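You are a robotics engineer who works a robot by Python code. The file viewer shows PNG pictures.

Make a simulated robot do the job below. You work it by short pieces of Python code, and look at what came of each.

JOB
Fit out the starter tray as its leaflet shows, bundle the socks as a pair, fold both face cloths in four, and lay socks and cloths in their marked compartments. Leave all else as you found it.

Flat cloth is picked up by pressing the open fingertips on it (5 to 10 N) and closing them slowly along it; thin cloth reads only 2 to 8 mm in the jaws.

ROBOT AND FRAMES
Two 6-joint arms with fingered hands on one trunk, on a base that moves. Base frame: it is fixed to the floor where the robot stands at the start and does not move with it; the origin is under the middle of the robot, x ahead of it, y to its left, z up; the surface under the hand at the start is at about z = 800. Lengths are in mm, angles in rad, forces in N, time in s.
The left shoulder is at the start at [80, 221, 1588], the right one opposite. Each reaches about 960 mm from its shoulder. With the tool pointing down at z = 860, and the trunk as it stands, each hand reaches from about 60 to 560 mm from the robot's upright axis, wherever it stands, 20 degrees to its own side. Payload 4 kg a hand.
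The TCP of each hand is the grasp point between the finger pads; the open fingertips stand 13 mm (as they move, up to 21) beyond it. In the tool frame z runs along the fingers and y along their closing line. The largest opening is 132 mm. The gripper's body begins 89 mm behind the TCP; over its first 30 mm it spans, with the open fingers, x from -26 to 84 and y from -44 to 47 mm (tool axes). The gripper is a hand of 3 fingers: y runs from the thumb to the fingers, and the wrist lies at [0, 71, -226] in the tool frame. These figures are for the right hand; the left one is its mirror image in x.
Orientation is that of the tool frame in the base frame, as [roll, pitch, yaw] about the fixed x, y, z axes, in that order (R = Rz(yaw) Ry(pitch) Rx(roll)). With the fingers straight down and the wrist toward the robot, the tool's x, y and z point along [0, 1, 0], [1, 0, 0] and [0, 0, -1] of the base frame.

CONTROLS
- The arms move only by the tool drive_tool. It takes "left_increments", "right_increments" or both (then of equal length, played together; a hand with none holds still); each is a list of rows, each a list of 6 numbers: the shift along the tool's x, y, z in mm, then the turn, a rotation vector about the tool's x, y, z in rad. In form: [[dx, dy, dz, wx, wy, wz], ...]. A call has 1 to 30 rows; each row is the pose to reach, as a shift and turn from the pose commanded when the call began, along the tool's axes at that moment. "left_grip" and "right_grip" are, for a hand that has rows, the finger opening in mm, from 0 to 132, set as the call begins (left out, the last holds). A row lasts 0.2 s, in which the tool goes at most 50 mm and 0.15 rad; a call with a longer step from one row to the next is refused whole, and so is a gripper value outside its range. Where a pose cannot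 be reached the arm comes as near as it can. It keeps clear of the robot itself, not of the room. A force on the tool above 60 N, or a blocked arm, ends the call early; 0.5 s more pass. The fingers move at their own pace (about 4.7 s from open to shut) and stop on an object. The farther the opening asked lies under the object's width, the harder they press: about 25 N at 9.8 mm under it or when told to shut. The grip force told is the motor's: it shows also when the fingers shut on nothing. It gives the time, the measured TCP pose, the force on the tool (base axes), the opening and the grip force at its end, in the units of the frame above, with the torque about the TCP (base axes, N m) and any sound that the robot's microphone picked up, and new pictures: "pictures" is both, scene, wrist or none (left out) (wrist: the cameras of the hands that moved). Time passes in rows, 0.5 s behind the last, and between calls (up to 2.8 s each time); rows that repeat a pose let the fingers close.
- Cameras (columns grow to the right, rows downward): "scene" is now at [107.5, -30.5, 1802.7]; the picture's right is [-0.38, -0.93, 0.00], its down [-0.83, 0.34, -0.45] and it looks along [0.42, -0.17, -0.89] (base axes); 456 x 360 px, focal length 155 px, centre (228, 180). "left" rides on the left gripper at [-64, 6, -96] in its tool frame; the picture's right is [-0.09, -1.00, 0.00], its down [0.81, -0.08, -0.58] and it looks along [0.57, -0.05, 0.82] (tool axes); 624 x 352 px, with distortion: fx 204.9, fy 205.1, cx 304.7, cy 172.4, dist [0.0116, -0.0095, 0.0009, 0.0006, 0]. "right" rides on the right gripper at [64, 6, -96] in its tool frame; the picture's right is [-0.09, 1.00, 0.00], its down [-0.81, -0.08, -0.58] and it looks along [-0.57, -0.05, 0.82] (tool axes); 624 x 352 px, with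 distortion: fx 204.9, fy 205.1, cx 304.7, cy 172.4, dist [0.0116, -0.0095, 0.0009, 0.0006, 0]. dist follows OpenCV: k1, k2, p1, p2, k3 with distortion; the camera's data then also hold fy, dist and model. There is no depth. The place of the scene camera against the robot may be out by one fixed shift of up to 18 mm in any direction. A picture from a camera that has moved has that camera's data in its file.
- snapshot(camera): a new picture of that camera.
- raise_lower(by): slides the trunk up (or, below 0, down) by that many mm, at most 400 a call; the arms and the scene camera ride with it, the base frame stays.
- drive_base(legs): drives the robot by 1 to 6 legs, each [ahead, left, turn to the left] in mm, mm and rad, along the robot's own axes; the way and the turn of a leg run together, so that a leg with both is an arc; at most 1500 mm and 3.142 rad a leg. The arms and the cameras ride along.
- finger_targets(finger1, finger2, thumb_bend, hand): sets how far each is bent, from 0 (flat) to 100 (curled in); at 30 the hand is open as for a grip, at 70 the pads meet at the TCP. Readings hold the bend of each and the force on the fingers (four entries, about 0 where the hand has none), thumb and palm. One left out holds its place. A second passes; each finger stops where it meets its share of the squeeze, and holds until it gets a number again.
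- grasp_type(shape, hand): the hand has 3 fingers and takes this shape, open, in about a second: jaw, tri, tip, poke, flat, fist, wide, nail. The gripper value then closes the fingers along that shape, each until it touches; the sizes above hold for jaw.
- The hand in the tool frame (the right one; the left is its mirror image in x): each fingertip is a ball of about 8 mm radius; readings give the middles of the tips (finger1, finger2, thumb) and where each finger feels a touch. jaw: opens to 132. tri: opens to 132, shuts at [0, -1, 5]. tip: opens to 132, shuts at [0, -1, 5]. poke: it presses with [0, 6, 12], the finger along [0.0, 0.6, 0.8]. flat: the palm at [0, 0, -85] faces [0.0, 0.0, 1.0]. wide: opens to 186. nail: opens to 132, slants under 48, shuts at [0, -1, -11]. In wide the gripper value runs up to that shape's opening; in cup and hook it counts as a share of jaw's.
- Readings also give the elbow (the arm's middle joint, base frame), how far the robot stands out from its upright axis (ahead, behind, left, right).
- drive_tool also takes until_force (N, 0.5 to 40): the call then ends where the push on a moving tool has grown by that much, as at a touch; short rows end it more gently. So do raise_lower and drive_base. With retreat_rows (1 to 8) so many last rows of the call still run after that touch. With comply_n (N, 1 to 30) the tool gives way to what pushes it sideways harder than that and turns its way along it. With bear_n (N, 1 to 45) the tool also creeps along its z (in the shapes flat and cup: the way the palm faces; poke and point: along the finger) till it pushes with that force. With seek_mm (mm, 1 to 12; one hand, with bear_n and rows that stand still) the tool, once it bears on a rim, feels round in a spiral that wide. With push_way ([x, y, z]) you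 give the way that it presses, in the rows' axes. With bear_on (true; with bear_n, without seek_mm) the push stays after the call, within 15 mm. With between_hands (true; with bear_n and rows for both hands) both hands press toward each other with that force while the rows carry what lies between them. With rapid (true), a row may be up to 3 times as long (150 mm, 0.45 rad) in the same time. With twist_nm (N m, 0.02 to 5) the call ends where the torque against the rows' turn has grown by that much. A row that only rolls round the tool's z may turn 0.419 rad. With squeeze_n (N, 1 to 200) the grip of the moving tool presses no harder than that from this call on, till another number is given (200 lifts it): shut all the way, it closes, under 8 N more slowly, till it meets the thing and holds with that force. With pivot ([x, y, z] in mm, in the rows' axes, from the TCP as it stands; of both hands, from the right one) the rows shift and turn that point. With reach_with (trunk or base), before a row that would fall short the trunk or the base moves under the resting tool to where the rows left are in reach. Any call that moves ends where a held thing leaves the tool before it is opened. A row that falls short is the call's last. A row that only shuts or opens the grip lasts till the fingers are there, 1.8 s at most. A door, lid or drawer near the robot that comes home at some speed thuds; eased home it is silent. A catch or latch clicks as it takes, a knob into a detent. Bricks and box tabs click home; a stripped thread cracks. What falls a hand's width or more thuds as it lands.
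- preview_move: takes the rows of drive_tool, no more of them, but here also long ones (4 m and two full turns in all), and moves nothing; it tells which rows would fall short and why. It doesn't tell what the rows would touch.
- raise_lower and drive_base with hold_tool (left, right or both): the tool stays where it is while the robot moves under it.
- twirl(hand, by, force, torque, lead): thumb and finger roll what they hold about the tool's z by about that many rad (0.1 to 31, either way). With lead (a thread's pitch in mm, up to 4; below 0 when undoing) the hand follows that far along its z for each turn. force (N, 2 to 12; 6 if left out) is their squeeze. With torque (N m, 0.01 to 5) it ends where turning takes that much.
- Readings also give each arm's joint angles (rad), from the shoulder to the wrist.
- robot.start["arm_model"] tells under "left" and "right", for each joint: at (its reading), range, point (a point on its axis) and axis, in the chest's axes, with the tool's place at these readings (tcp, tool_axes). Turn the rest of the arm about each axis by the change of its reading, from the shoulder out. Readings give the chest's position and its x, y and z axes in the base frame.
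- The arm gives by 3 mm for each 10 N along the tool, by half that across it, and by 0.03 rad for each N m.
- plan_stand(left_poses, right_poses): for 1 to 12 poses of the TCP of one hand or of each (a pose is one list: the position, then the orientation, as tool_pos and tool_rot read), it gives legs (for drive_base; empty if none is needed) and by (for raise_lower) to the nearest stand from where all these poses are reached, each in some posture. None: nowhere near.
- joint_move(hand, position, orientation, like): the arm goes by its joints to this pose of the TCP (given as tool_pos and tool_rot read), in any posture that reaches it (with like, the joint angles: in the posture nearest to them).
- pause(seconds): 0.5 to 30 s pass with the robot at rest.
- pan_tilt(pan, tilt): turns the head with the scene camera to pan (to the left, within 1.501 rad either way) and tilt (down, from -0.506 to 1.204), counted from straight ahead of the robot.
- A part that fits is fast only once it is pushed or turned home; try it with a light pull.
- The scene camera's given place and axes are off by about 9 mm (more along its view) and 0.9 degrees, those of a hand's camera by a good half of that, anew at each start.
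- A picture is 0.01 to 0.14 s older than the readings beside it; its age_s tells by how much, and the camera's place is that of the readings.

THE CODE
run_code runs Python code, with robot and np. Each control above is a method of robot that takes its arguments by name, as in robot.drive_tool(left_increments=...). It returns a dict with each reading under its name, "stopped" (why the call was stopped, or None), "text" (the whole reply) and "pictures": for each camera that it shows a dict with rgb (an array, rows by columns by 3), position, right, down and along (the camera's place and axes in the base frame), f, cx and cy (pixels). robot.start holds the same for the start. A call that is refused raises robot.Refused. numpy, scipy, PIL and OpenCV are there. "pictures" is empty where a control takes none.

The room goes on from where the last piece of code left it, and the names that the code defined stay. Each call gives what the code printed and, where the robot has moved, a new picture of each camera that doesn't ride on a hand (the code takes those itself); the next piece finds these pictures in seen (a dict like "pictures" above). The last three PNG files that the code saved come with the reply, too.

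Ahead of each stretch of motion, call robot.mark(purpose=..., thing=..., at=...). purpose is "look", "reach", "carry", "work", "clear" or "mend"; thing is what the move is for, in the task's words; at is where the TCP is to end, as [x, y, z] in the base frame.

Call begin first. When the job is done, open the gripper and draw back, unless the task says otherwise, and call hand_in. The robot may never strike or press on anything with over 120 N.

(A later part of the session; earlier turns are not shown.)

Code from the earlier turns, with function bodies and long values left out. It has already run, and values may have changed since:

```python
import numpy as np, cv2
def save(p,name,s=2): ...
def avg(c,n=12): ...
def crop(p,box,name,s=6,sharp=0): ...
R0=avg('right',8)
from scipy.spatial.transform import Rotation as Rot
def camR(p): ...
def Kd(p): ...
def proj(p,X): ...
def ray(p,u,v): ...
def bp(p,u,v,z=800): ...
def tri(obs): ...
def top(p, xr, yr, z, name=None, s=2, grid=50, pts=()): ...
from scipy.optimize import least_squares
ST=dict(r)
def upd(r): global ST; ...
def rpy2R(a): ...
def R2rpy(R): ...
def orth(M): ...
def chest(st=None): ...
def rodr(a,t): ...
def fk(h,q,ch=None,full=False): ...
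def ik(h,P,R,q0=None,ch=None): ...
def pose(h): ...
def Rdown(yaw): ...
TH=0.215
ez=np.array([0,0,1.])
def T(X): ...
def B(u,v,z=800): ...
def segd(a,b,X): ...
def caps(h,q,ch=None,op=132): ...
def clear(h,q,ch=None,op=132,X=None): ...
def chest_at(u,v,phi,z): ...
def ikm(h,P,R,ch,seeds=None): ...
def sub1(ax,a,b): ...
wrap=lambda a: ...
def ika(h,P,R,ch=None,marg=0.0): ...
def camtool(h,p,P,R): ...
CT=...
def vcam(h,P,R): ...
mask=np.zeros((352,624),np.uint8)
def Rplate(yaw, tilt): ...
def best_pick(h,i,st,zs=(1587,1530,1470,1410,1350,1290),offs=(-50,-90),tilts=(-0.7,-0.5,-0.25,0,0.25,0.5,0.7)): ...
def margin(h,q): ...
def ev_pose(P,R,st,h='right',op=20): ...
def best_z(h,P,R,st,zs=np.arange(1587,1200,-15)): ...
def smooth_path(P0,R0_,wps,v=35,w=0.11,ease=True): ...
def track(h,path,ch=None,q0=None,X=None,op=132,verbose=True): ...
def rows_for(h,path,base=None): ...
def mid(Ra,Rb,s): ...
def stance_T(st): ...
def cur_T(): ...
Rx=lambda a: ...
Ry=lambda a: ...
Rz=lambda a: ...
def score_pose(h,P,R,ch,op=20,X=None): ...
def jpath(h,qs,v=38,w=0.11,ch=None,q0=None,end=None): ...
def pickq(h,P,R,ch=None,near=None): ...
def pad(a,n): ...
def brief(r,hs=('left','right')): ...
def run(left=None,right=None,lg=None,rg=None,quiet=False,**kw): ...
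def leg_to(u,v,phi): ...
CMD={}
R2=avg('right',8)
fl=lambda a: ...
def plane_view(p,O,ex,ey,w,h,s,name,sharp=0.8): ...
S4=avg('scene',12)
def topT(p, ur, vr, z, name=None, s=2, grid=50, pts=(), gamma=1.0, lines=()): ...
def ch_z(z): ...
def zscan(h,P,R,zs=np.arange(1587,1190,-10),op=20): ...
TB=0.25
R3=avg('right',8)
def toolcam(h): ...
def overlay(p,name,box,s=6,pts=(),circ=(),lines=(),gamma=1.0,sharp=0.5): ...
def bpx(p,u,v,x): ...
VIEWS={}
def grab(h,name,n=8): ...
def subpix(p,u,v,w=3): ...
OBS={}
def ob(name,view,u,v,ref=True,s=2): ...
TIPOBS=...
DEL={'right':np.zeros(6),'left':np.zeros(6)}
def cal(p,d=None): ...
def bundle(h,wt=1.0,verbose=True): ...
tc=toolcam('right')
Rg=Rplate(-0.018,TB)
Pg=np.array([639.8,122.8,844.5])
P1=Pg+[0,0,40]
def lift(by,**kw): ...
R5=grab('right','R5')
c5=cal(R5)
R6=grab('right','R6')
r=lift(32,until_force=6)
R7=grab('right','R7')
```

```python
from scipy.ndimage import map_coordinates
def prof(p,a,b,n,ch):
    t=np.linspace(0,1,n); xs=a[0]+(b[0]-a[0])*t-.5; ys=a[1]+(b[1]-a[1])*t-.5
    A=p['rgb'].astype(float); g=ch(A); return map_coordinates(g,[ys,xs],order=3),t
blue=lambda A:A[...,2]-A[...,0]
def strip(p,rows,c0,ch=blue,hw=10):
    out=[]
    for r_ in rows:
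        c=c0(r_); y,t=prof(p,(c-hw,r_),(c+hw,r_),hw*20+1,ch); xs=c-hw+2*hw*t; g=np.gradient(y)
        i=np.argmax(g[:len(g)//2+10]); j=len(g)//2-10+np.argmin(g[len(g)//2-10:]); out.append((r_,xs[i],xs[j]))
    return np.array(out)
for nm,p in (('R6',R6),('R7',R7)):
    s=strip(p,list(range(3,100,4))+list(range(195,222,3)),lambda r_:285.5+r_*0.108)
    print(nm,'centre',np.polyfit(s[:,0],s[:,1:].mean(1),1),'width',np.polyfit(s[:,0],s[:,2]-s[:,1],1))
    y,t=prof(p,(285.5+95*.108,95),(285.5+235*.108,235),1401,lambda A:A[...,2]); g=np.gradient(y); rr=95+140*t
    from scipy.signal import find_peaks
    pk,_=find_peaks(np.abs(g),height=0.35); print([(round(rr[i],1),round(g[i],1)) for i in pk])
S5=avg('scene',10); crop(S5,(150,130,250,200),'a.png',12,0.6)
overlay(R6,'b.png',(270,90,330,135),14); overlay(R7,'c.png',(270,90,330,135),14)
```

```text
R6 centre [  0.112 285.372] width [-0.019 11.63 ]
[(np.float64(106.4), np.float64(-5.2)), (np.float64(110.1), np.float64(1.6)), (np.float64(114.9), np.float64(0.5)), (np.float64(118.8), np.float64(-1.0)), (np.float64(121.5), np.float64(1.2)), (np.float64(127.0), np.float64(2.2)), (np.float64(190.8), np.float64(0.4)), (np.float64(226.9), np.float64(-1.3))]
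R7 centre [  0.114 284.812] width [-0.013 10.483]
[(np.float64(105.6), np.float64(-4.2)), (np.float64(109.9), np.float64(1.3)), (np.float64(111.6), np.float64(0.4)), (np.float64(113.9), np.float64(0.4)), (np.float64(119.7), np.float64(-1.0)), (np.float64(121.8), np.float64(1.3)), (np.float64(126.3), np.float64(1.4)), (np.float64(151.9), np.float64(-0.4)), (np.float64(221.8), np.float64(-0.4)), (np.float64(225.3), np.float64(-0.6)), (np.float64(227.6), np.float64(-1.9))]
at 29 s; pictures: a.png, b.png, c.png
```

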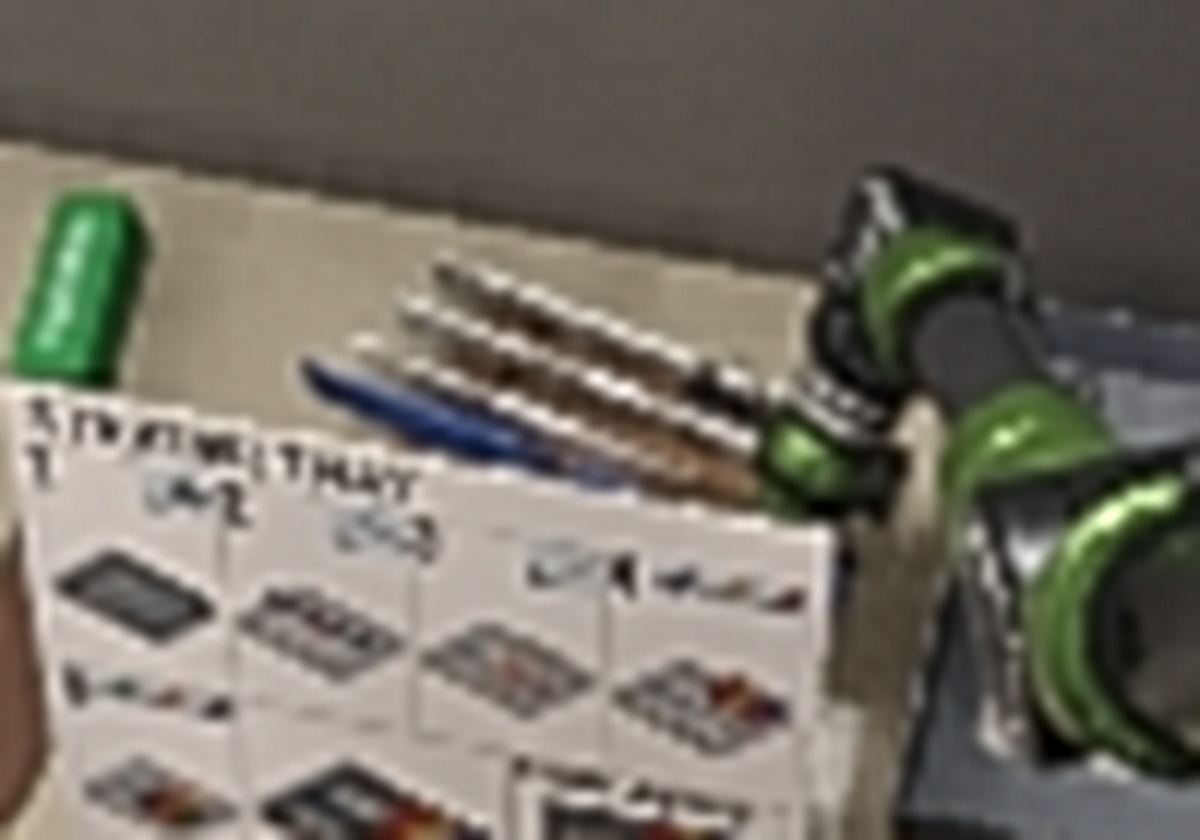

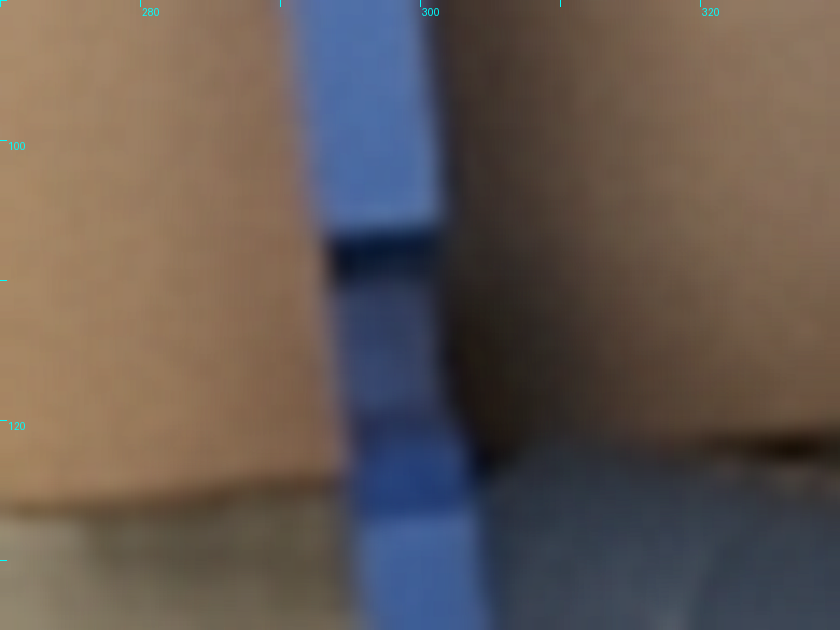

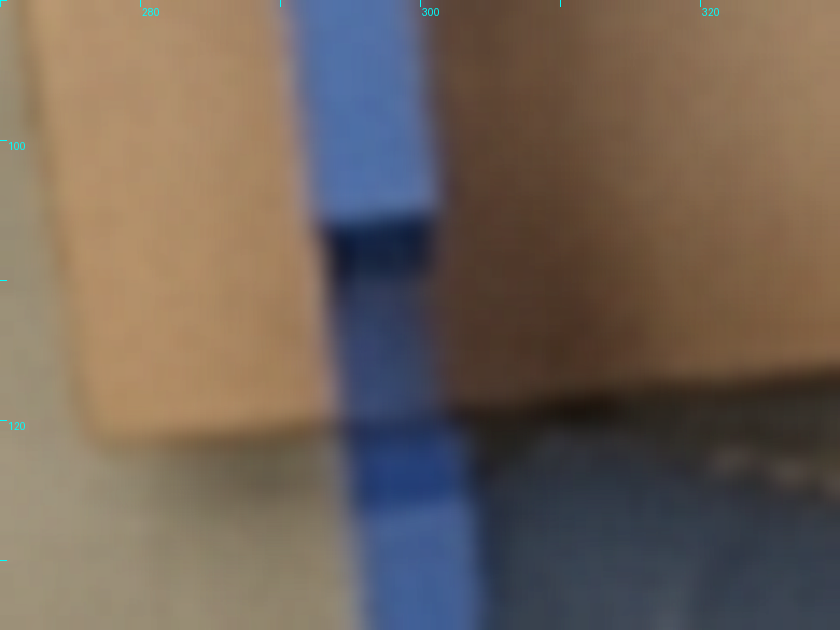

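```python
def bpl(p,u,v,n,c):
    r=ray(p,u,v); return p['position']+r*(c-n@p['position'])/(n@r)
ex=np.array([1.,0,0])
def blue_fit(S,box):
    A=S['rgb'].astype(float); b_=(A[...,2]-A[...,0])
    out=[]
    for c in range(box[0],box[2]):
        col=np.clip(b_[box[1]:box[3],c]-8,0,None)
        if col.sum()>25: out.append((c+.5,box[1]+.5+(col*np.arange(len(col))).sum()/col.sum()))
    return np.array(out)
for S in (S4,S5):
    o_=blue_fit(S,(170,150,205,175)); print([bpl(S,u,v,ex,647).round() for u,v in o_[::2]])
c=cal(R2)
print('rib tops L',[T(bp(c,u,v,z)).round(1) for z in(842,846) for u,v in[(237.5,59.5),(248.7,56)]])
print('rib tops R',[T(bp(c,u,v,z)).round(1) for z in(842,846) for u,v in[(338.5,303),(344,299.5)]])
print('rib feet R',[T(bp(c,u,v,807)).round(1) for u,v in[(329.5,284.3),(333.7,282)]],'L',[T(bp(c,u,v,807)).round(1) for u,v in[(238.7,73),(246.6,70.3)]])
print('labels',[T(bp(c,*OBS[k]['R2'],807.3)).round(1) for k in('C1','C2','C3','C4','S1','S2','S3','S4')])
```

```text
[array([647., 453., 814.]), array([647., 434., 817.])]
[array([647., 454., 832.]), array([647., 435., 836.]), array([647., 417., 836.]), array([647., 398., 838.]), array([647., 380., 842.]), array([647., 362., 845.]), array([647., 344., 847.]), array([647., 326., 850.])]
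rib tops L [array([ 696.4, -112.9,  842. ]), array([ 707.9, -113. ,  842. ]), array([ 695.8, -113.6,  846. ]), array([ 707.2, -113.6,  846. ])]
rib tops R [array([ 698. , -499.3,  842. ]), array([ 709.2, -499.7,  842. ]), array([ 697.4, -493.3,  846. ]), array([ 708.4, -493.7,  846. ])]
rib feet R [array([ 700.8, -493.8,  807. ]), array([ 709.8, -494.6,  807. ])] L [array([ 696.8, -120.4,  807. ]), array([ 706.3, -120.3,  807. ])]
labels [array([ 773.4, -145.7,  807.3]), array([ 812.6, -145.4,  807.3]), array([ 814. , -276.2,  807.3]), array([ 773.4, -276.2,  807.3]), array([ 592.4, -146.7,  807.3]), array([ 632.3, -146.3,  807.3]), array([ 632.9, -276.9,  807.3]), array([ 592.9, -276.6,  807.3])]
at 29 s; pictures: none, as the robot has not moved
```

```python
P7,R7r=pose('right'); Rg7=CMD['right'][1]
# plate frame in tool: from R6 (level, top at 849.7)
def plate_in_tool(p,ztop,rows,c0):
    s=strip(p,rows,c0); c=cal(p); X=np.array([bp(c,u,v,ztop) for v,u in zip(s[:,0],s[:,1:].mean(1))])
    k=np.polyfit(X[:,1],X[:,0],1); return k
k6=plate_in_tool(R6,849.7,list(range(3,100,4))+list(range(195,222,3)),lambda r_:285.5+r_*0.108); print(k6,np.polyval(k6,122),R6['tcp'],bp(cal(R6),310.7,226.9,849.7))
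TY=TH+0.0045
ax_=np.array([np.cos(TY),np.sin(TY),0]); ay_=np.array([-np.sin(TY),np.cos(TY),0])
Rt=rodr(ay_,-0.07)@Rplate(TY,0.27); print(Rt[:,2]@ax_)
Ph=B(704,-458,914); print(zscan('right',Ph,Rt))
for fw in (0.15,0.25):
    wp=[(P7+[0,-5,32],rodr(ay_,-0.03)@Rplate(-0.018,0.27)),(B(690,-200,925),rodr(ay_,-fw)@Rplate(0.12,0.27)),(Ph,Rt)]
    pr=smooth_path(*CMD['right'],wp,v=32); w=track('right',pr,op=10)
    if w: print([(round(q[3],2),round(q[5]+2.007,2)) for q in w['qs']])
```

```text
[  0.017 640.871] 642.9256525789548 [641.1 121.5 844.1] [642.199  82.849 849.7  ]
0.06740888067287659
['1587:c328 e0.55 w0.17', '1577:c321 e0.64 w0.11', '1567:c315 e0.71 w0.06', '1557:c310 e0.78 w0.01']
right 16 rows {'clear': 43.95, 'marg': -0.01, 'jump': 0.15} end q [ 1.35  0.59  0.    0.62 -0.04 -1.89 -0.49]
[(np.float64(0.85), np.float64(0.31)), (np.float64(0.98), np.float64(0.26)), (np.float64(1.04), np.float64(0.21)), (np.float64(1.1), np.float64(0.16)), (np.float64(1.13), np.float64(0.12)), (np.float64(1.16), np.float64(0.08)), (np.float64(1.17), np.float64(0.06)), (np.float64(1.16), np.float64(0.04)), (np.float64(1.13), np.float64(0.01)), (np.float64(1.09), np.float64(-0.0)), (np.float64(1.04), np.float64(-0.01)), (np.float64(0.98), np.float64(-0.0)), (np.float64(0.91), np.float64(0.01)), (np.float64(0.82), np.float64(0.04)), (np.float64(0.7), np.float64(0.09)), (np.float64(0.62), np.float64(0.12))]
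right 16 rows {'clear': 41.7, 'marg': 0.01, 'jump': 0.15} end q [ 1.35  0.59  0.    0.62 -0.04 -1.89 -0.49]
[(np.float64(0.85), np.float64(0.31)), (np.float64(0.99), np.float64(0.26)), (np.float64(1.08), np.float64(0.22)), (np.float64(1.15), np.float64(0.19)), (np.float64(1.2), np.float64(0.15)), (np.float64(1.24), np.float64(0.13)), (np.float64(1.27), np.float64(0.12)), (np.float64(1.25), np.float64(0.09)), (np.float64(1.22), np.float64(0.06)), (np.float64(1.17), np.float64(0.03)), (np.float64(1.11), np.float64(0.02)), (np.float64(1.04), np.float64(0.01)), (np.float64(0.96), np.float64(0.02)), (np.float64(0.85), np.float64(0.04)), (np.float64(0.71), np.float64(0.08)), (np.float64(0.62), np.float64(0.12))]
at 29 s; pictures: none, as the robot has not moved
```

```python
r=lift(8)
wp=[(CMD['right'][0]+[2,-5,26],rodr(ay_,-0.03)@Rplate(-0.018,0.27)),(B(728,-230,917),rodr(ay_,-0.2)@Rplate(0.14,0.27)),(Ph,Rt)]
pr=smooth_path(*CMD['right'],wp,v=30); w=track('right',pr,op=10); print([(float(round(q[3],2)),float(round(q[5]+2.007,2))) for q in w['qs']])
pv=robot.preview_move(right_increments=rows_for('right',pr))['text']; print(pv)
if pv.startswith('every'):
    r=run(right=pr); print(ST['right_finger forces'],ST['right_fingertips'])
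    R8=grab('right','R8',12); save(R8,'a.png',2)
```

```text
right 17 rows {'clear': 46.05, 'marg': 0.1, 'jump': 0.15} end q [ 1.35  0.62  0.    0.54 -0.04 -1.84 -0.49]
[(0.84, 0.32), (0.93, 0.28), (0.96, 0.26), (0.97, 0.23), (0.97, 0.21), (0.97, 0.19), (0.96, 0.18), (0.96, 0.18), (0.97, 0.16), (0.95, 0.14), (0.92, 0.12), (0.88, 0.11), (0.83, 0.1), (0.77, 0.11), (0.69, 0.12), (0.6, 0.15), (0.54, 0.17)]
every row is in reach
right fingertips at the last pose, as now bent (base frame): [[792.0, -284.0, 912.0], [796.0, -306.0, 907.0], [780.0, -299.0, 910.0]]
t=33.6 stopped=None chest z=1588
 right pos [ 785.9 -298.9  912.8] rpy [ 3.071 -0.268  1.809] F [ 0.7  0.5 -0.1] M [-0.14  0.11  0.  ] w 1.6 gf 24.9 q [ 1.36  0.61  0.    0.56 -0.04 -1.85 -0.5 ]
 >> right joints allow a turn about the tool's z of: [1.047, -2.443]
[11.9, 12.1, 0.0, 0.1, 24.0, 0.0] [[12.2, 8.0, 4.6], [-11.8, 8.3, 4.0], [0.5, -6.5, 2.7]]
at 34 s; pictures: scene, a.png
```

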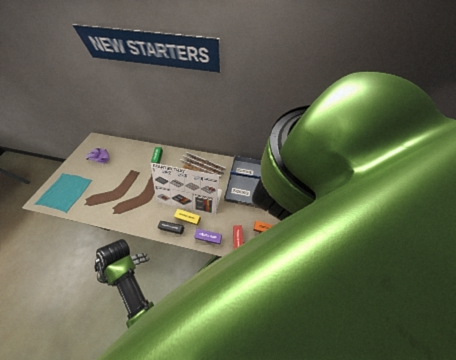

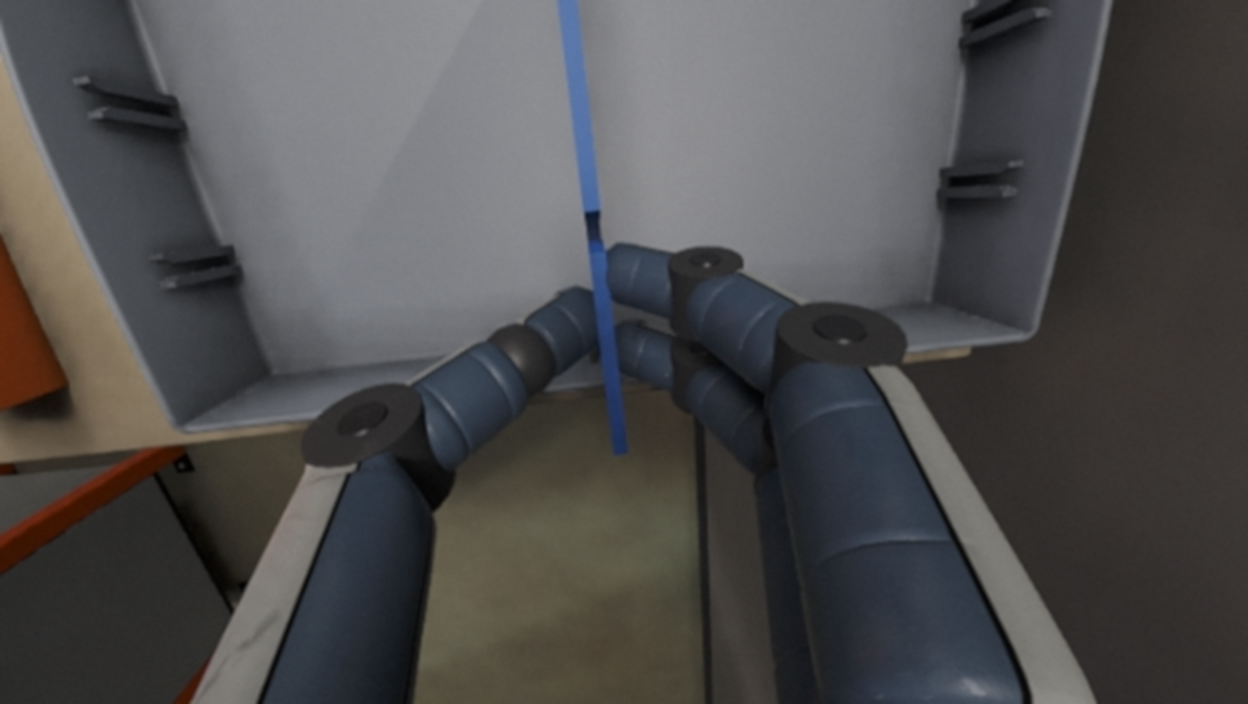

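```python
c8=cal(R8); c2=cal(R2)
print('FR rim',T(tri([(c8,90.5,215),(cal(R0),495,127.5)])[0]),'BR rim',T(tri([(c8,516.5,168.5),(c2,431,256)])[0]))
print('floor BR',T(bp(c8,466,151,807)),T(bp(c2,406.3,239.3,807)),'FR',T(bp(c8,135.5,186.5,807)),T(bp(c2,241.3,343.5,807)),'BL',T(bp(c2,371,23,807)),'FL',T(bp(c2,63,126,807)))
print('rim BL',T(tri([(c2,404,1),(cal(R3),499,61)])[0]),'FL',T(tri([(c2,7.5,131),(cal(R3),126,206.5)])[0]))
overlay(R8,'a.png',(20,20,170,230),6,gamma=0.7); overlay(R8,'b.png',(440,0,570,190),6,gamma=0.7); overlay(R8,'c.png',(250,140,350,240),10,gamma=0.6)
```

```text
FR rim [ 525.197 -500.982  861.647] BR rim [ 883.864 -499.513  864.883]
floor BR [ 887.531 -498.672  807.   ] [ 884.529 -503.566  807.   ] FR [ 524.371 -498.517  807.   ] [ 525.263 -499.573  807.   ] BL [ 884.498 -113.656  807.   ] FL [ 523.38  -115.385  807.   ]
rim BL [ 885.878 -110.594  862.325] FL [ 518.628 -112.554  858.21 ]
at 34 s; pictures: a.png, b.png, c.png
```

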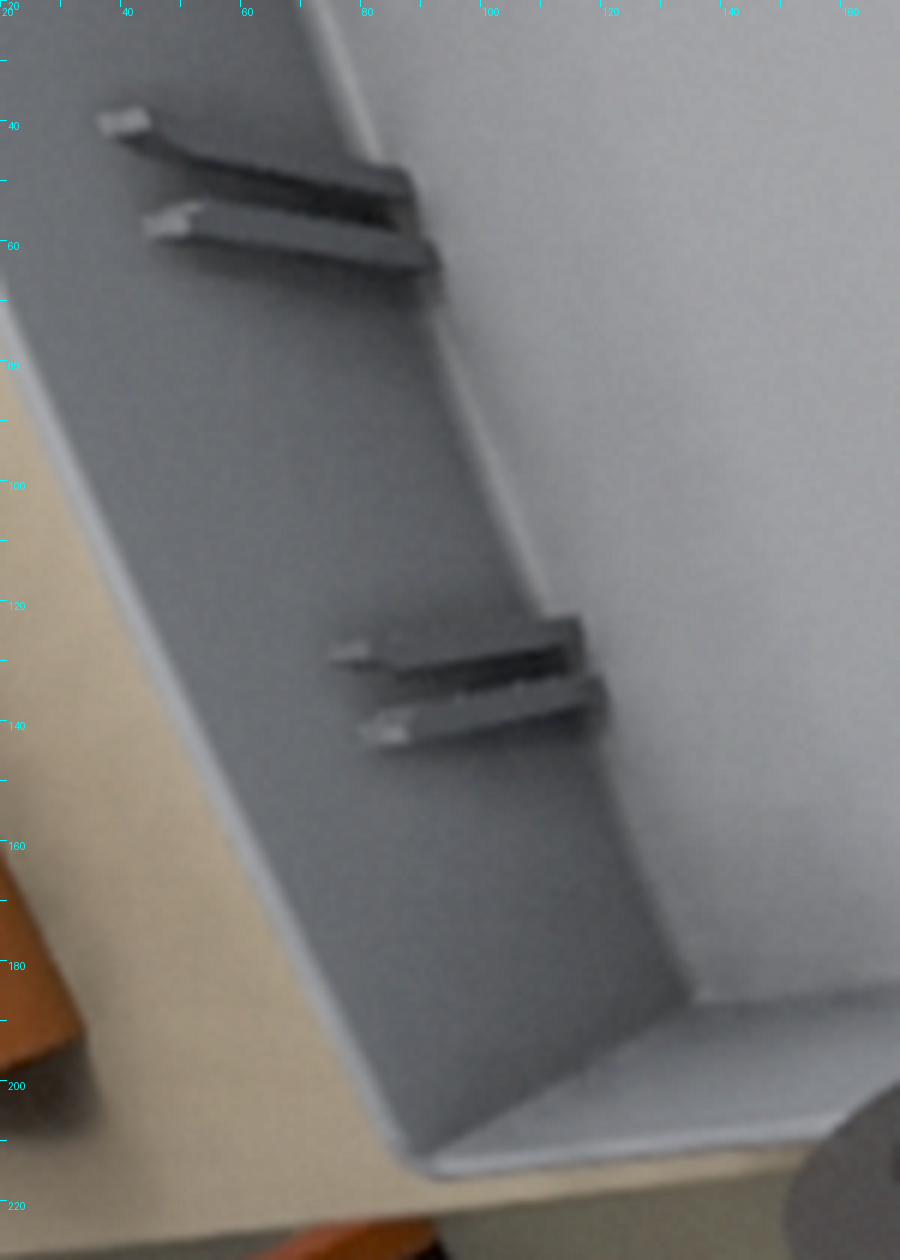

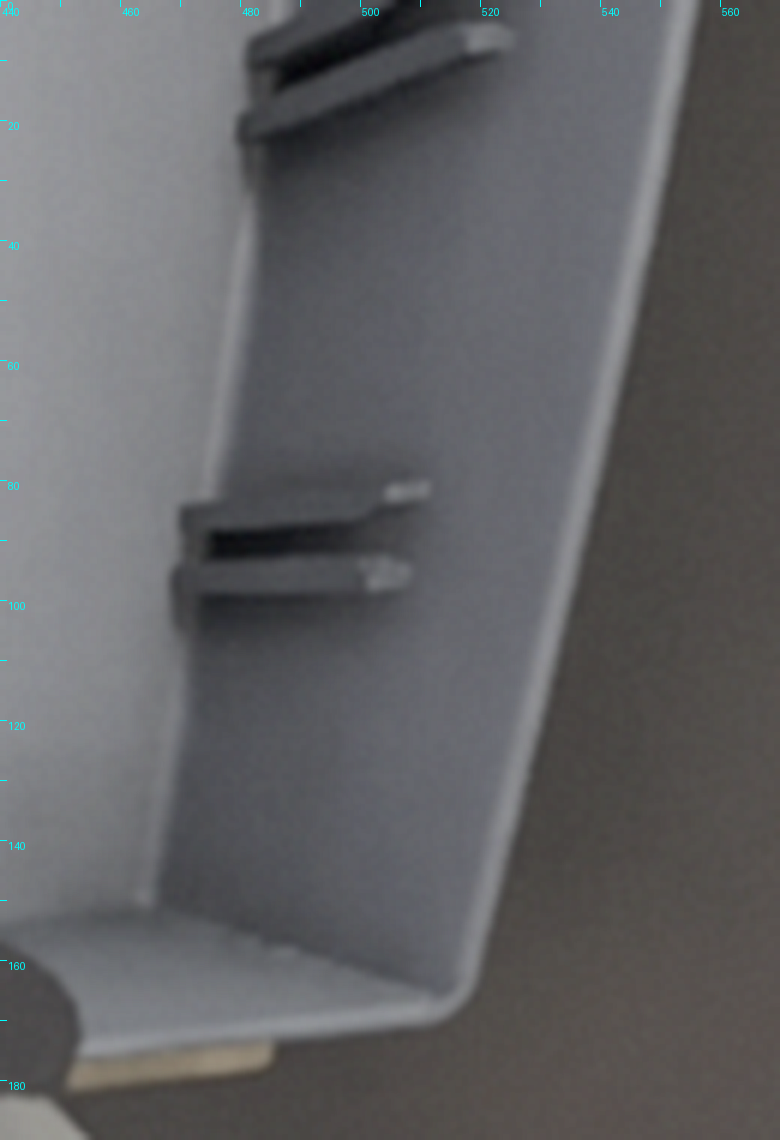

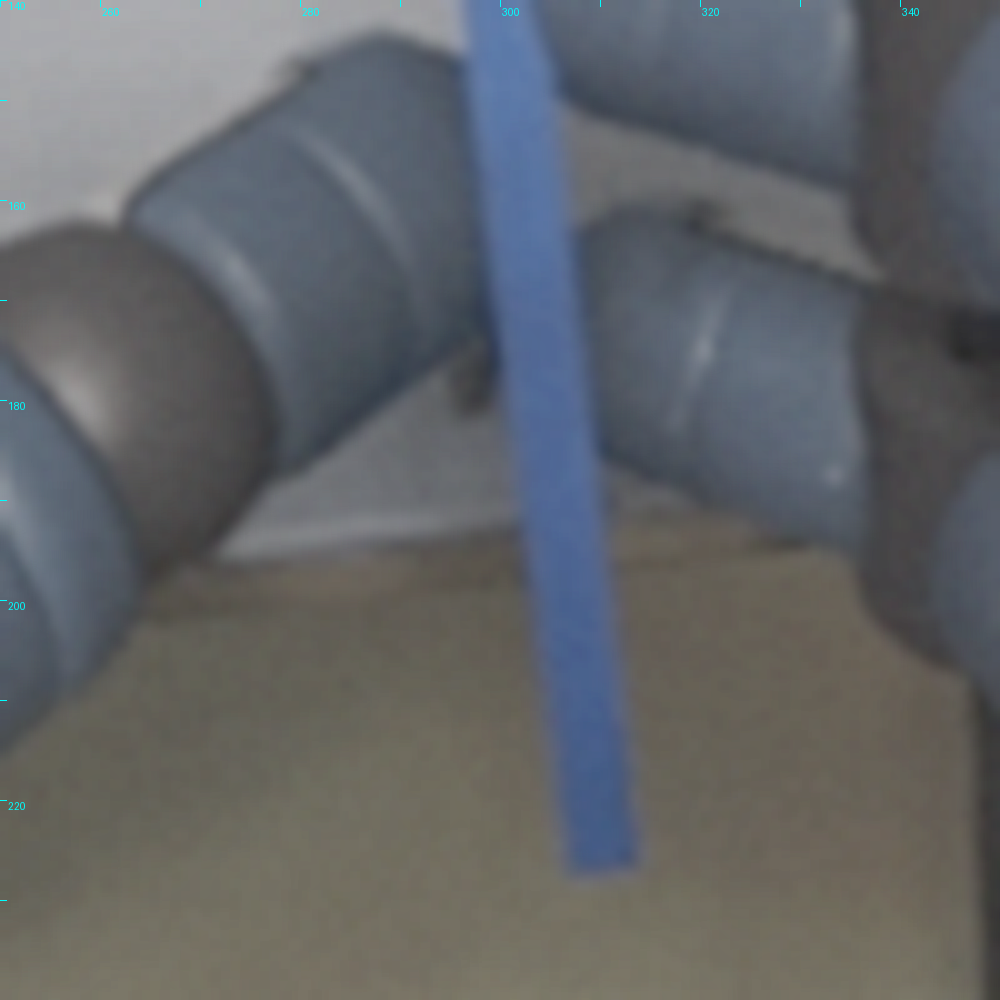

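```python
TP=dict(cu=704.3,cv=-306.5,yaw=0.0045,hx=181.5,hy=194,zr=862,zf=807,lx=90.3,ly=95.3,la=20,lb=65.2,zt=846,fl=6,dp=4.5,y1=-2,y2=-66,y3=-130)
KEYS=list(TP)
def TW(tp,x,y,z):
    a=TH+tp['yaw']; return B(tp['cu'],tp['cv'],0)+np.array([x*np.cos(a)-y*np.sin(a),x*np.sin(a)+y*np.cos(a),z])
def rim_segs(tp):
    hx,hy,z=tp['hx'],tp['hy'],tp['zr']
    return dict(F=(TW(tp,-hx,-hy+10,z),TW(tp,-hx,hy-10,z)),K=(TW(tp,hx,-hy+10,z),TW(tp,hx,hy-10,z)),L=(TW(tp,-hx+10,hy,z),TW(tp,hx-10,hy,z)),R=(TW(tp,-hx+10,-hy,z),TW(tp,hx-10,-hy,z)))
def tray_pts(tp):
    o={}
    for n,s in(('C',1),('S',-1)):
        for k,(i,j) in enumerate([(-1,1),(1,1),(1,-1),(-1,-1)]): o[n+str(k+1)]=TW(tp,s*tp['lx']+i*tp['la'],tp['ly']+j*tp['lb'],tp['zf'])
    for w,s in(('F',-1),('K',1)):
        for k in(1,2,3):
            for e,j in(('a',1),('b',-1)): o['r%s%d%s'%(w,k,e)]=TW(tp,s*(tp['hx']-tp['dp']),tp['y%d'%k]+j*tp['fl'],tp['zt'])
    for w,s in(('L',1),('R',-1)):
        for e,j in(('a',1),('b',-1)): o['r%s%s'%(w,e)]=TW(tp,j*tp['fl'],s*(tp['hy']-tp['dp']),tp['zt'])
    return o
def handmask(p):
    m=np.zeros((352,624),np.uint8); op=p['tips'][0][1]-p['tips'][2][1] if 'tips' in p else None
    if p.get('open',False): return cv2.dilate(mask,np.ones((13,13),np.uint8))
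    cv2.fillPoly(m,[np.array([[70,352],[112,220],[150,180],[250,135],[300,112],[400,112],[492,160],[570,352],[372,352],[372,245],[300,200],[235,245],[225,352]])],1)
    return m
for k in('R0','R1','R2'): VIEWS[k]['open']=True
def ridge_pts(p,a,b,rng_=2.5,extra=None):
    c=cal(p); X=a+np.linspace(0,1,80)[:,None]*(b-a); uv=proj(c,X); m=handmask(p); out=[]
    if extra is not None: m=m|extra
    A=cv2.GaussianBlur(p['rgb'][...,2].astype(np.float32),(0,0),0.8)
    for i in range(1,79):
        q=uv[i]
        if not np.isfinite(uv[i-1:i+2]).all() or not(5<q[0]<619 and 5<q[1]<347) or m[int(q[1]),int(q[0])]: continue
        t=uv[i+1]-uv[i-1]; t/=np.linalg.norm(t); n=np.array([-t[1],t[0]]); s=np.arange(-rng_-2.5,rng_+2.51,0.1)
        y=np.mean([map_coordinates(A,[q[1]+k*t[1]+s*n[1]-.5,q[0]+k*t[0]+s*n[0]-.5],order=1) for k in(-2,-1,0,1,2)],0)
        # rim = midpoint of a rise and a fall
        g=np.gradient(cv2.GaussianBlur(y[None],(0,0),3)[0]); i1=np.argmax(g); i2=np.argmin(g)
        if i1<i2 and g[i1]>0.35 and g[i2]<-0.35 and (i2-i1)<60: out.append(q+n*(s[i1]+s[i2])/2)
    return np.array(out)
for n,(u,v) in dict(rF2a=(40.5,40.3),rF2b=(48,57.5),rF3a=(78.3,128.7),rF3b=(84,142.3),rK3a=(508,81.8),rK3b=(504.8,95.8),rK2b=(521.5,6.3)).items(): ob(n,'R8',u,v,False,1)
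for n,(u,v) in dict(rLb=(238.7,62.7),rLa=(250,59.3),rK1b=(408.3,163.7),rK2b=(413,197),rK3b=(417,226.5),rF2b=(203.3,320.3)).items(): ob(n,'R2',u,v,False,1)
ob('S3','R7',712,666); ob('S4','R7',653,677); ob('LB','R7',551,420); ob('LB','R5',547,440); ob('LB','R6',539,457); ob('RK','R5',549,247); ob('RK','R6',538,251); ob('RK','R7',553,241); ob('C2','R7',1014,458); ob('C2','R6',1078,538); ob('C2','R5',1048,497)
def fit_tray(rimviews,verbose=True,free=None,fixcam=False,views=None):
    global TP
    tp0=dict(TP); segs=rim_segs(tp0); E=[]
    for v,ws in rimviews.items():
        for w in ws:
            pts=ridge_pts(VIEWS[v],*segs[w])
            if len(pts)>3:
                K,dd=Kd(VIEWS[v]); nn=cv2.undistortPointsIter(pts[:,None],K,dd,None,None,(3,50,1e-9))[:,0]; E.append((v,w,np.c_[nn,np.ones(len(nn))],pts))
    tn=tray_pts(tp0); ob_={n:{v:x for v,x in o.items() if VIEWS[v]['h']=='right' and (views is None or v in views)} for n,o in OBS.items()}
    names=[n for n,o in ob_.items() if len(o)>=2 and n not in tn and not fixcam]
    vs=sorted({v for n in ob_ for v in ob_[n]}|set(rimviews)); keys=free or KEYS; nk=len(keys); nv=len(vs)
    X0=np.array([tri([(cal(VIEWS[v]),*x) for v,x in ob_[n].items()])[0] for n in names]).reshape(-1,3); tcam=toolcam('right'); tcam['h']='right'
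    sc=np.array([0.005 if k=='yaw' else 1 for k in keys]); D0=DEL['right'].copy()
    def unpack(x):
        tp=dict(tp0); tp.update(zip(keys,x[:nk]*sc)); y=x[nk:]; d=np.r_[y[:3],y[3:6]/200]; dv=y[6:6+6*nv].reshape(-1,6); return tp,y,d,dv,y[6+6*nv:].reshape(-1,3)
    def f(x):
        tp,y,d,dv,X=unpack(x); out=[y[:3]/3.0,y[3:6]/1.5,(dv/0.35).ravel(),(x[:nk]-np.array([tp0[k] for k in keys])/sc)/20]
        if fixcam: out.append((y[:6]-np.r_[D0[:3],D0[3:]*200])/0.02)
        cams={v:cal(VIEWS[v],d+np.r_[dv[i,:3],dv[i,3:]/200]) for i,v in enumerate(vs)}
        PT=tray_pts(tp); PT.update(zip(names,X)); sg=rim_segs(tp)
        for n,Xi in PT.items():
            for v,uv in ob_.get(n,{}).items(): out.append((proj(cams[v],Xi)[0]-uv)/(0.7 if n[0]=='r' else 0.4))
        for v,w,nn,_ in E:
            a,b=sg[w]; c=cams[v]; N=camR(c).T@np.cross(a-c['position'],b-c['position']); N/=np.linalg.norm(N[:2])
            out.append(205*(nn@N)/(0.25*np.sqrt(len(nn)/2)))
        tcc=cal(tcam,d)
        for Xt,uv in TIPOBS['right']: out.append((proj(tcc,Xt)[0]-uv)/1.5)
        return np.concatenate(out)
    s=least_squares(f,np.r_[np.array([tp0[k] for k in keys])/sc,D0[:3],D0[3:]*200,np.zeros(6*nv),X0.ravel()],loss='soft_l1',max_nfev=25)
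    tp,y,d,dv,X=unpack(s.x); sd=np.sqrt(np.diag(np.linalg.pinv(s.jac.T@s.jac)))
    if verbose:
        print('cost',s.cost,len(s.fun),'delta',d[:3],d[3:]*1000,'sd',sd[nk:nk+6]); print({k:(round(float(tp[k]),4 if k=='yaw' else 1),round(float(e),1)) for k,e in zip(keys,sd)})
        print([(v,w,len(nn)) for v,w,nn,_ in E]); print({n:T(x).round(1) for n,x in zip(names,X)})
    TP=tp
    if not fixcam: DEL['right']=d
    return {v:cal(VIEWS[v],d+np.r_[dv[i,:3],dv[i,3:]/200]) for i,v in enumerate(vs)},E
RV={'R0':'FR','R2':'FKLR','R3':'KL','R8':'FKR'}
for it in range(2): cams,E=fit_tray(RV,verbose=it==1)
def show_tray(v,name,s=2,c=None,box=(0,0,624,352),extra=()):
    c=c or cal(VIEWS[v]); overlay(VIEWS[v],name,box,s,pts=proj(c,np.array(list(tray_pts(TP).values()))),lines=[proj(c,a+np.linspace(0,1,30)[:,None]*(b-a)) for a,b in list(rim_segs(TP).values())+list(extra)],gamma=0.8)
show_tray('R8','a.png',2); show_tray('R2','b.png',2)
```

```text
cost 225.97660048204136 450 delta [2.741 2.651 3.96 ] [-5.1   -8.648  9.315] sd [0.427 0.476 1.454 0.443 0.42  0.343]
{'cu': (701.1, 0.7), 'cv': (-305.7, 0.7), 'yaw': (0.0041, 0.3), 'hx': (181.0, 0.5), 'hy': (194.1, 0.3), 'zr': (862.3, 1.7), 'zf': (811.9, 2.0), 'lx': (88.2, 0.5), 'ly': (95.3, 0.5), 'la': (19.4, 0.2), 'lb': (63.6, 0.4), 'zt': (843.4, 1.7), 'fl': (5.7, 0.2), 'dp': (4.6, 0.5), 'y1': (-2.1, 1.3), 'y2': (-66.8, 0.4), 'y3': (-130.6, 0.4)}
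[('R0', 'F', 4), ('R0', 'R', 16), ('R2', 'F', 9), ('R2', 'K', 22), ('R2', 'L', 75), ('R2', 'R', 24), ('R3', 'K', 23), ('R3', 'L', 27), ('R8', 'F', 26), ('R8', 'K', 22), ('R8', 'R', 5)]
{'LB': array([600.7, -77.5, 805.1]), 'RK': array([635.3,   2.9, 811.1]), 'FIN': array([589.6,   5.8, 803.2]), 'O1': array([ 357.9, -489.6,  853.9]), 'O2': array([ 407.2, -492.5,  855.8]), 'BE': array([642.7, -53.3, 849.3]), 'BS': array([656.1,   2.2, 849.1]), 'W3': array([763.3, -68.9, 849.2])}
at 34 s; pictures: a.png, b.png
```

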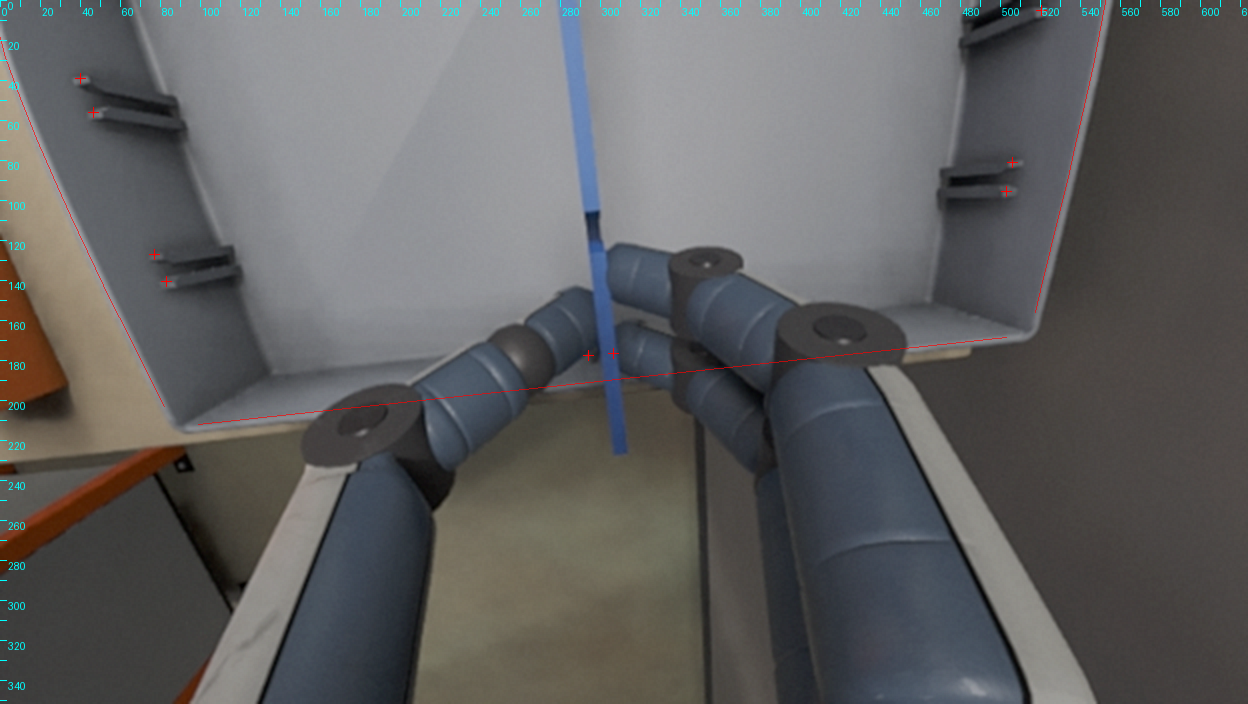

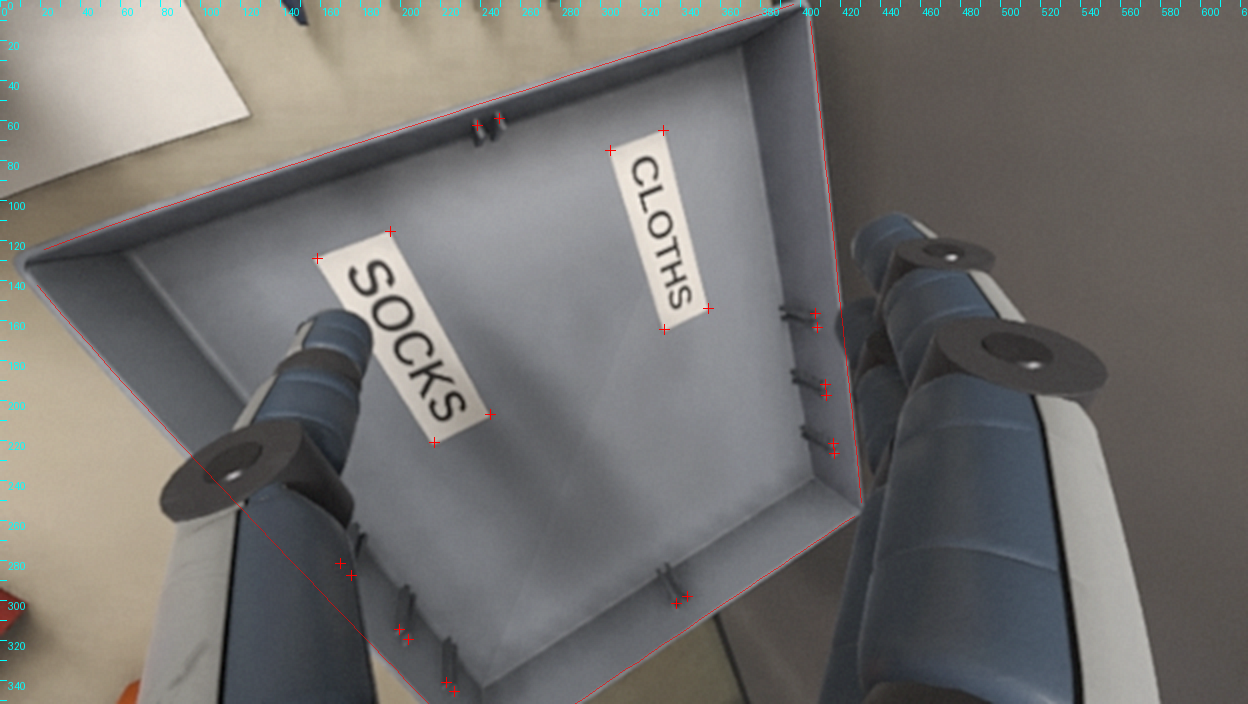

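```python
def resid(cams,E):
    PT=tray_pts(TP)
    for n,o in OBS.items():
        oo={v:x for v,x in o.items() if v in cams}
        if n not in PT:
            if len(oo)<2: continue
            Xi=tri([(cams[v],*x) for v,x in oo.items()])[0]
        else: Xi=PT[n]
        print(n,{v:tuple(float(a) for a in np.round(proj(cams[v],Xi)[0]-x,1)) for v,x in oo.items()})
    sg=rim_segs(TP)
    for v,w,nn,pts in E:
        a,b=sg[w]; c=cams[v]; N=camR(c).T@np.cross(a-c['position'],b-c['position']); N/=np.linalg.norm(N[:2]); e=205*(nn@N); print(v,w,e[::max(1,len(e)//8)].round(1))
    for v in cams: 
        c=cal(VIEWS[v]); print(v,(cams[v]['position']-c['position']).round(2),(1000*Rot.from_matrix(camR(cams[v])@camR(c).T).as_rotvec()).round(1))
resid(cams,E)
```

```text
C1 {'R2': (-0.2, 0.3)}
C2 {'R2': (0.3, 0.2), 'R3': (0.4, 0.7), 'R7': (-0.1, -15.6), 'R6': (0.4, -28.5), 'R5': (0.2, -21.9)}
C3 {'R2': (-0.3, 0.0)}
C4 {'R2': (0.0, -0.2)}
S1 {'R2': (0.8, -0.0)}
S2 {'R2': (0.3, 0.2)}
S3 {'R2': (-0.2, -0.6), 'R3': (0.1, 0.1), 'R4': (-0.2, 0.7), 'R7': (-0.2, 0.9)}
S4 {'R2': (0.3, -0.7), 'R3': (0.3, -0.2), 'R4': (0.2, 0.1), 'R7': (-0.1, 0.2)}
LB {'R2': (1.3, 0.4), 'R3': (0.3, -0.5), 'R4': (0.0, -0.1), 'R7': (0.4, 0.1), 'R5': (-0.3, 0.4), 'R6': (-1.7, 0.1)}
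RK {'R3': (-0.4, 0.0), 'R4': (0.2, -0.2), 'R5': (0.1, 0.1), 'R6': (0.3, 0.2), 'R7': (-0.1, -0.1)}
FIN {'R3': (-0.2, -0.0), 'R4': (0.1, -0.0)}
O1 {'R1': (0.5, -1.3), 'R0': (-1.3, -0.1)}
O2 {'R1': (-0.0, 0.2), 'R0': (0.2, 0.0)}
BE {'R4': (-0.0, 0.0), 'R3': (0.0, -0.0)}
BS {'R4': (0.1, -0.0), 'R3': (-0.1, 0.0)}
W3 {'R4': (-0.5, 0.2), 'R3': (0.3, -0.2)}
rF2a {'R8': (0.5, 0.3)}
rF2b {'R8': (-0.4, -0.0), 'R2': (0.2, -0.1)}
rF3a {'R8': (-0.4, -0.3)}
rF3b {'R8': (-0.0, -0.2)}
rK3a {'R8': (-0.5, -0.1)}
rK3b {'R8': (-0.2, 0.6), 'R2': (-0.0, 0.6)}
rK2b {'R8': (0.0, -0.6), 'R2': (-0.0, 0.9)}
rLb {'R2': (-0.5, -0.0)}
rLa {'R2': (-0.8, -0.2)}
rK1b {'R2': (0.0, -0.0)}
R0 F [ 0.1 -0.2 -0.   0.1]
R0 R [-0.   0.2 -0.  -0.  -0.  -0.1 -0.1 -0. ]
R2 F [-0.9  0.2  0.   0.3  0.3  0.2 -0.1  0.2  0.3]
R2 K [-0.  -0.   0.1  0.  -0.  -0.1 -0.1 -0.1 -0.2 -0.2 -0.1]
R2 L [ 0.2 -0.1  0.   0.   0.   0.1 -0.1  0.1 -0.1]
R2 R [ 0.4  0.1  0.3  0.1  0.   0.  -0.1 -0.1]
R3 K [ 0.4  0.3  0.2  0.1  0.1  0.1 -0.  -0.  -0.1  0.1  0.1  0. ]
R3 L [-0.2 -0.1  0.  -0.2 -0.1  0.1  0.1  0.   0. ]
R8 F [-0.3 -0.3 -0.1 -0.3 -0.  -0.2  0.1  0.2  0.4]
R8 K [-0.  -0.  -0.1  0.1  0.  -0.   0.   0.  -0.   0.   0. ]
R8 R [ 0.3  0.   0.  -0.  -0.3]
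R0 [-0.1  -0.04  0.17] [-0.4 -0.2 -1.1]
R1 [ 0.18 -0.06 -0.06] [-0.4 -0.9 -0.2]
R2 [ 0.11 -0.25 -0.07] [ 0.9 -1.8  1.1]
R3 [ 0.16 -0.28  0.02] [ 0.1 -0.1 -1.7]
R4 [-0.06 -0.01 -0.02] [-2.1  0.1 -1.3]
R5 [-0.04  0.16  0.09] [0.8 3.2 7.9]
R6 [0.17 0.22 0.14] [ 1.6  6.7 22.1]
R7 [-0.13  0.13  0.12] [-2.3  1.8  0.2]
R8 [-0.34  0.1  -0.49] [ 3.   1.5 -1.1]
at 34 s; pictures: none, as the robot has not moved
```

```python
for v in('R5','R6','R7'): del OBS['C2'][v]
del OBS['LB']['R6']
RV={'R2':'FKLR','R3':'KL','R8':'FKR'}
for it in range(3): cams,E=fit_tray(RV,verbose=it==2,views=['R%d'%i for i in range(2,9)])
resid(cams,E)
```

```text
cost 14.29227387571046 398 delta [2.588 3.449 4.648] [ 0.418 -5.879 11.993] sd [0.418 0.486 1.53  0.347 0.413 0.386]
{'cu': (702.7, 0.6), 'cv': (-306.2, 0.7), 'yaw': (0.0038, 0.4), 'hx': (182.3, 0.5), 'hy': (194.7, 0.4), 'zr': (860.7, 1.6), 'zf': (807.0, 1.7), 'lx': (90.1, 0.4), 'ly': (94.7, 0.4), 'la': (19.9, 0.2), 'lb': (65.1, 0.3), 'zt': (841.8, 1.7), 'fl': (5.7, 0.2), 'dp': (4.7, 0.4), 'y1': (-3.1, 1.3), 'y2': (-66.8, 0.4), 'y3': (-131.0, 0.4)}
[('R2', 'F', 10), ('R2', 'K', 22), ('R2', 'L', 75), ('R2', 'R', 21), ('R3', 'K', 23), ('R3', 'L', 25), ('R8', 'F', 26), ('R8', 'K', 22), ('R8', 'R', 5)]
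{'LB': array([601.1, -77.2, 804.1]), 'RK': array([636.4,   3. , 812.6]), 'FIN': array([590.6,   6.2, 803.3]), 'BE': array([643.3, -52.9, 849.2]), 'BS': array([656.7,   2.2, 850. ]), 'W3': array([763.2, -68.4, 850.1])}
C1 {'R2': (-0.3, 0.1)}
C2 {'R2': (0.3, -0.0), 'R3': (0.3, -0.3)}
C3 {'R2': (-0.1, 0.1)}
C4 {'R2': (0.2, -0.0)}
S1 {'R2': (0.2, -0.1)}
S2 {'R2': (0.0, 0.1)}
S3 {'R2': (-0.1, -0.2), 'R3': (-0.0, 0.2), 'R4': (-0.0, 0.2), 'R7': (0.1, 0.1)}
S4 {'R2': (0.2, -0.1), 'R3': (-0.0, 0.0), 'R4': (0.1, -0.2), 'R7': (-0.1, -0.2)}
LB {'R2': (0.4, 0.3), 'R3': (0.0, -0.4), 'R4': (-0.3, -0.0), 'R7': (0.0, 0.1), 'R5': (-0.0, 0.1)}
RK {'R3': (-0.2, -0.0), 'R4': (0.3, 0.0), 'R5': (0.0, -0.1), 'R6': (0.0, 0.1), 'R7': (-0.1, 0.1)}
FIN {'R3': (-0.0, -0.0), 'R4': (0.0, -0.0)}
BE {'R4': (-0.0, 0.0), 'R3': (0.0, -0.0)}
BS {'R4': (0.0, -0.0), 'R3': (-0.0, 0.0)}
W3 {'R4': (-0.0, 0.0), 'R3': (0.0, -0.0)}
rF2a {'R8': (0.6, 0.0)}
rF2b {'R8': (-0.3, -0.3), 'R2': (0.1, 0.3)}
rF3a {'R8': (-0.4, -0.3)}
rF3b {'R8': (0.0, -0.2)}
rK3a {'R8': (-0.4, 0.0)}
rK3b {'R8': (-0.1, 0.6), 'R2': (0.2, -0.0)}
rK2b {'R8': (-0.1, 0.0), 'R2': (0.1, 0.2)}
rLb {'R2': (0.1, -0.1)}
rLa {'R2': (-0.2, -0.2)}
rK1b {'R2': (0.2, -0.0)}
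R2 F [-0.5 -0.1  0.2  0.1  0.2  0.2  0.1 -0.2  0.   0.1]
R2 K [-0.1 -0.1  0.1 -0.  -0.  -0.1 -0.1 -0.1 -0.1 -0.   0.1]
R2 L [ 0.4  0.   0.1  0.1 -0.   0.  -0.1 -0.1 -0.3]
R2 R [-0.  -0.1  0.2  0.1  0.  -0.  -0.  -0.  -0.   0.1 -0. ]
R3 K [ 0.1  0.1  0.   0.  -0.1 -0.1 -0.1 -0.  -0.1  0.2  0.2  0.1]
R3 L [-0.2 -0.1 -0.1 -0.2 -0.1  0.  -0.   0.1  0.1]
R8 F [-0.1 -0.3 -0.  -0.3 -0.  -0.1 -0.   0.   0.3]
R8 K [-0.2 -0.2 -0.1 -0.   0.  -0.1  0.   0.   0.1  0.1  0.1]
R8 R [ 0.1 -0.1 -0.2 -0.1  0.2]
R2 [ 0.2  -0.07  0.13] [-0.5 -1.5  0.3]
R3 [-0.    0.11  0.21] [ 0.4 -0.1 -0. ]
R4 [-0.01 -0.   -0.03] [ 0.1 -0.1 -0.6]
R5 [-0.04  0.07  0.04] [ 0.1  0.2 -0.2]
R6 [ 0.01 -0.07  0.01] [-0.2 -0.   0.1]
R7 [-0.12 -0.07  0.  ] [ 0.   0.5 -0.3]
R8 [-0.   -0.01 -0.47] [-0.   0.7  0.2]
at 34 s; pictures: none, as the robot has not moved
```

```python
def trayR():
    a=TH+TP['yaw']; return np.array([[np.cos(a),-np.sin(a),0],[np.sin(a),np.cos(a),0],[0,0,1]])
def toTray(X): return (np.array(X)-B(TP['cu'],TP['cv'],0))@trayR()
def frTray(x,y,z): return TW(TP,x,y,z)
def tool_of(p): # tool pose consistent with the camera data of that picture
    c,M=CT[p['h']]; R=camR(p)@M.T; return p['position']-R@c,R
def edge_line(p,rows,c0,ch=blue):
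    s=strip(p,rows,c0,ch); c=s[:,1:].mean(1); k=np.polyfit(s[:,0],c,1)
    for _ in range(2):
        ok=np.abs(np.polyval(k,s[:,0])-c)<0.5; k=np.polyfit(s[ok,0],c[ok],1)
    return k,s
P6,R6r=tool_of(R6); tcc=cal(tc)
n6=R6r.T@ez; c6=n6@(R6r.T@(np.array([P6[0],P6[1],849.7])-P6))   # top plane in tool: n.x=c
piv=np.array([0,0,4.]); nS=Ry(-0.038)@n6
print(n6,nS)
def plate_state(p,n,cc,rows,c0,endrow,ch=blue,cam=None):
    k,s=edge_line(p,rows,c0,ch); tq=cal(tc)
    A=bpl(tq,np.polyval(k,endrow),endrow,n,cc); Bq=bpl(tq,np.polyval(k,0),0,n,cc); d=(Bq-A)/np.linalg.norm(Bq-A)
    return A,d,k
rowsB=list(range(3,100,3))+list(range(195,222,3)); c0=lambda r_:285.5+r_*0.108
for sag in (0.038,-0.038):
    n=Ry(sag)@n6; cc=c6-n6@piv+n@piv
    A,dv,k=plate_state(R8,n,cc,rowsB,c0,227.3); P8,R8r=tool_of(R8)
    print(sag,k,A,dv,'end R',toTray(P8+R8r@A).round(1),'end L',toTray(P8+R8r@(A+384.5*dv)).round(1))
overlay(R8,'a.png',(270,90,330,135),14)
print(toTray(P8),R8['tcp'],P8)
```

```text
[ 0.249  0.001 -0.969] [ 0.285  0.001 -0.958]
0.038 [  0.118 283.63 ] [-37.413   1.858 -13.836] [ 0.977 -0.003  0.212] end R [   2.6 -193.3  916.3] end L [ -0.6 190.6 937.9]
-0.038 [  0.118 283.63 ] [-34.578   2.052 -16.217] [ 0.958 -0.008  0.285] end R [   2.6 -191.2  919.3] end L [ -0.6 193.2 911.7]
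[   0.872 -153.569  912.797] [ 785.9 -298.9  912.8] [ 786.026 -298.968  912.797]
at 34 s; pictures: a.png
```

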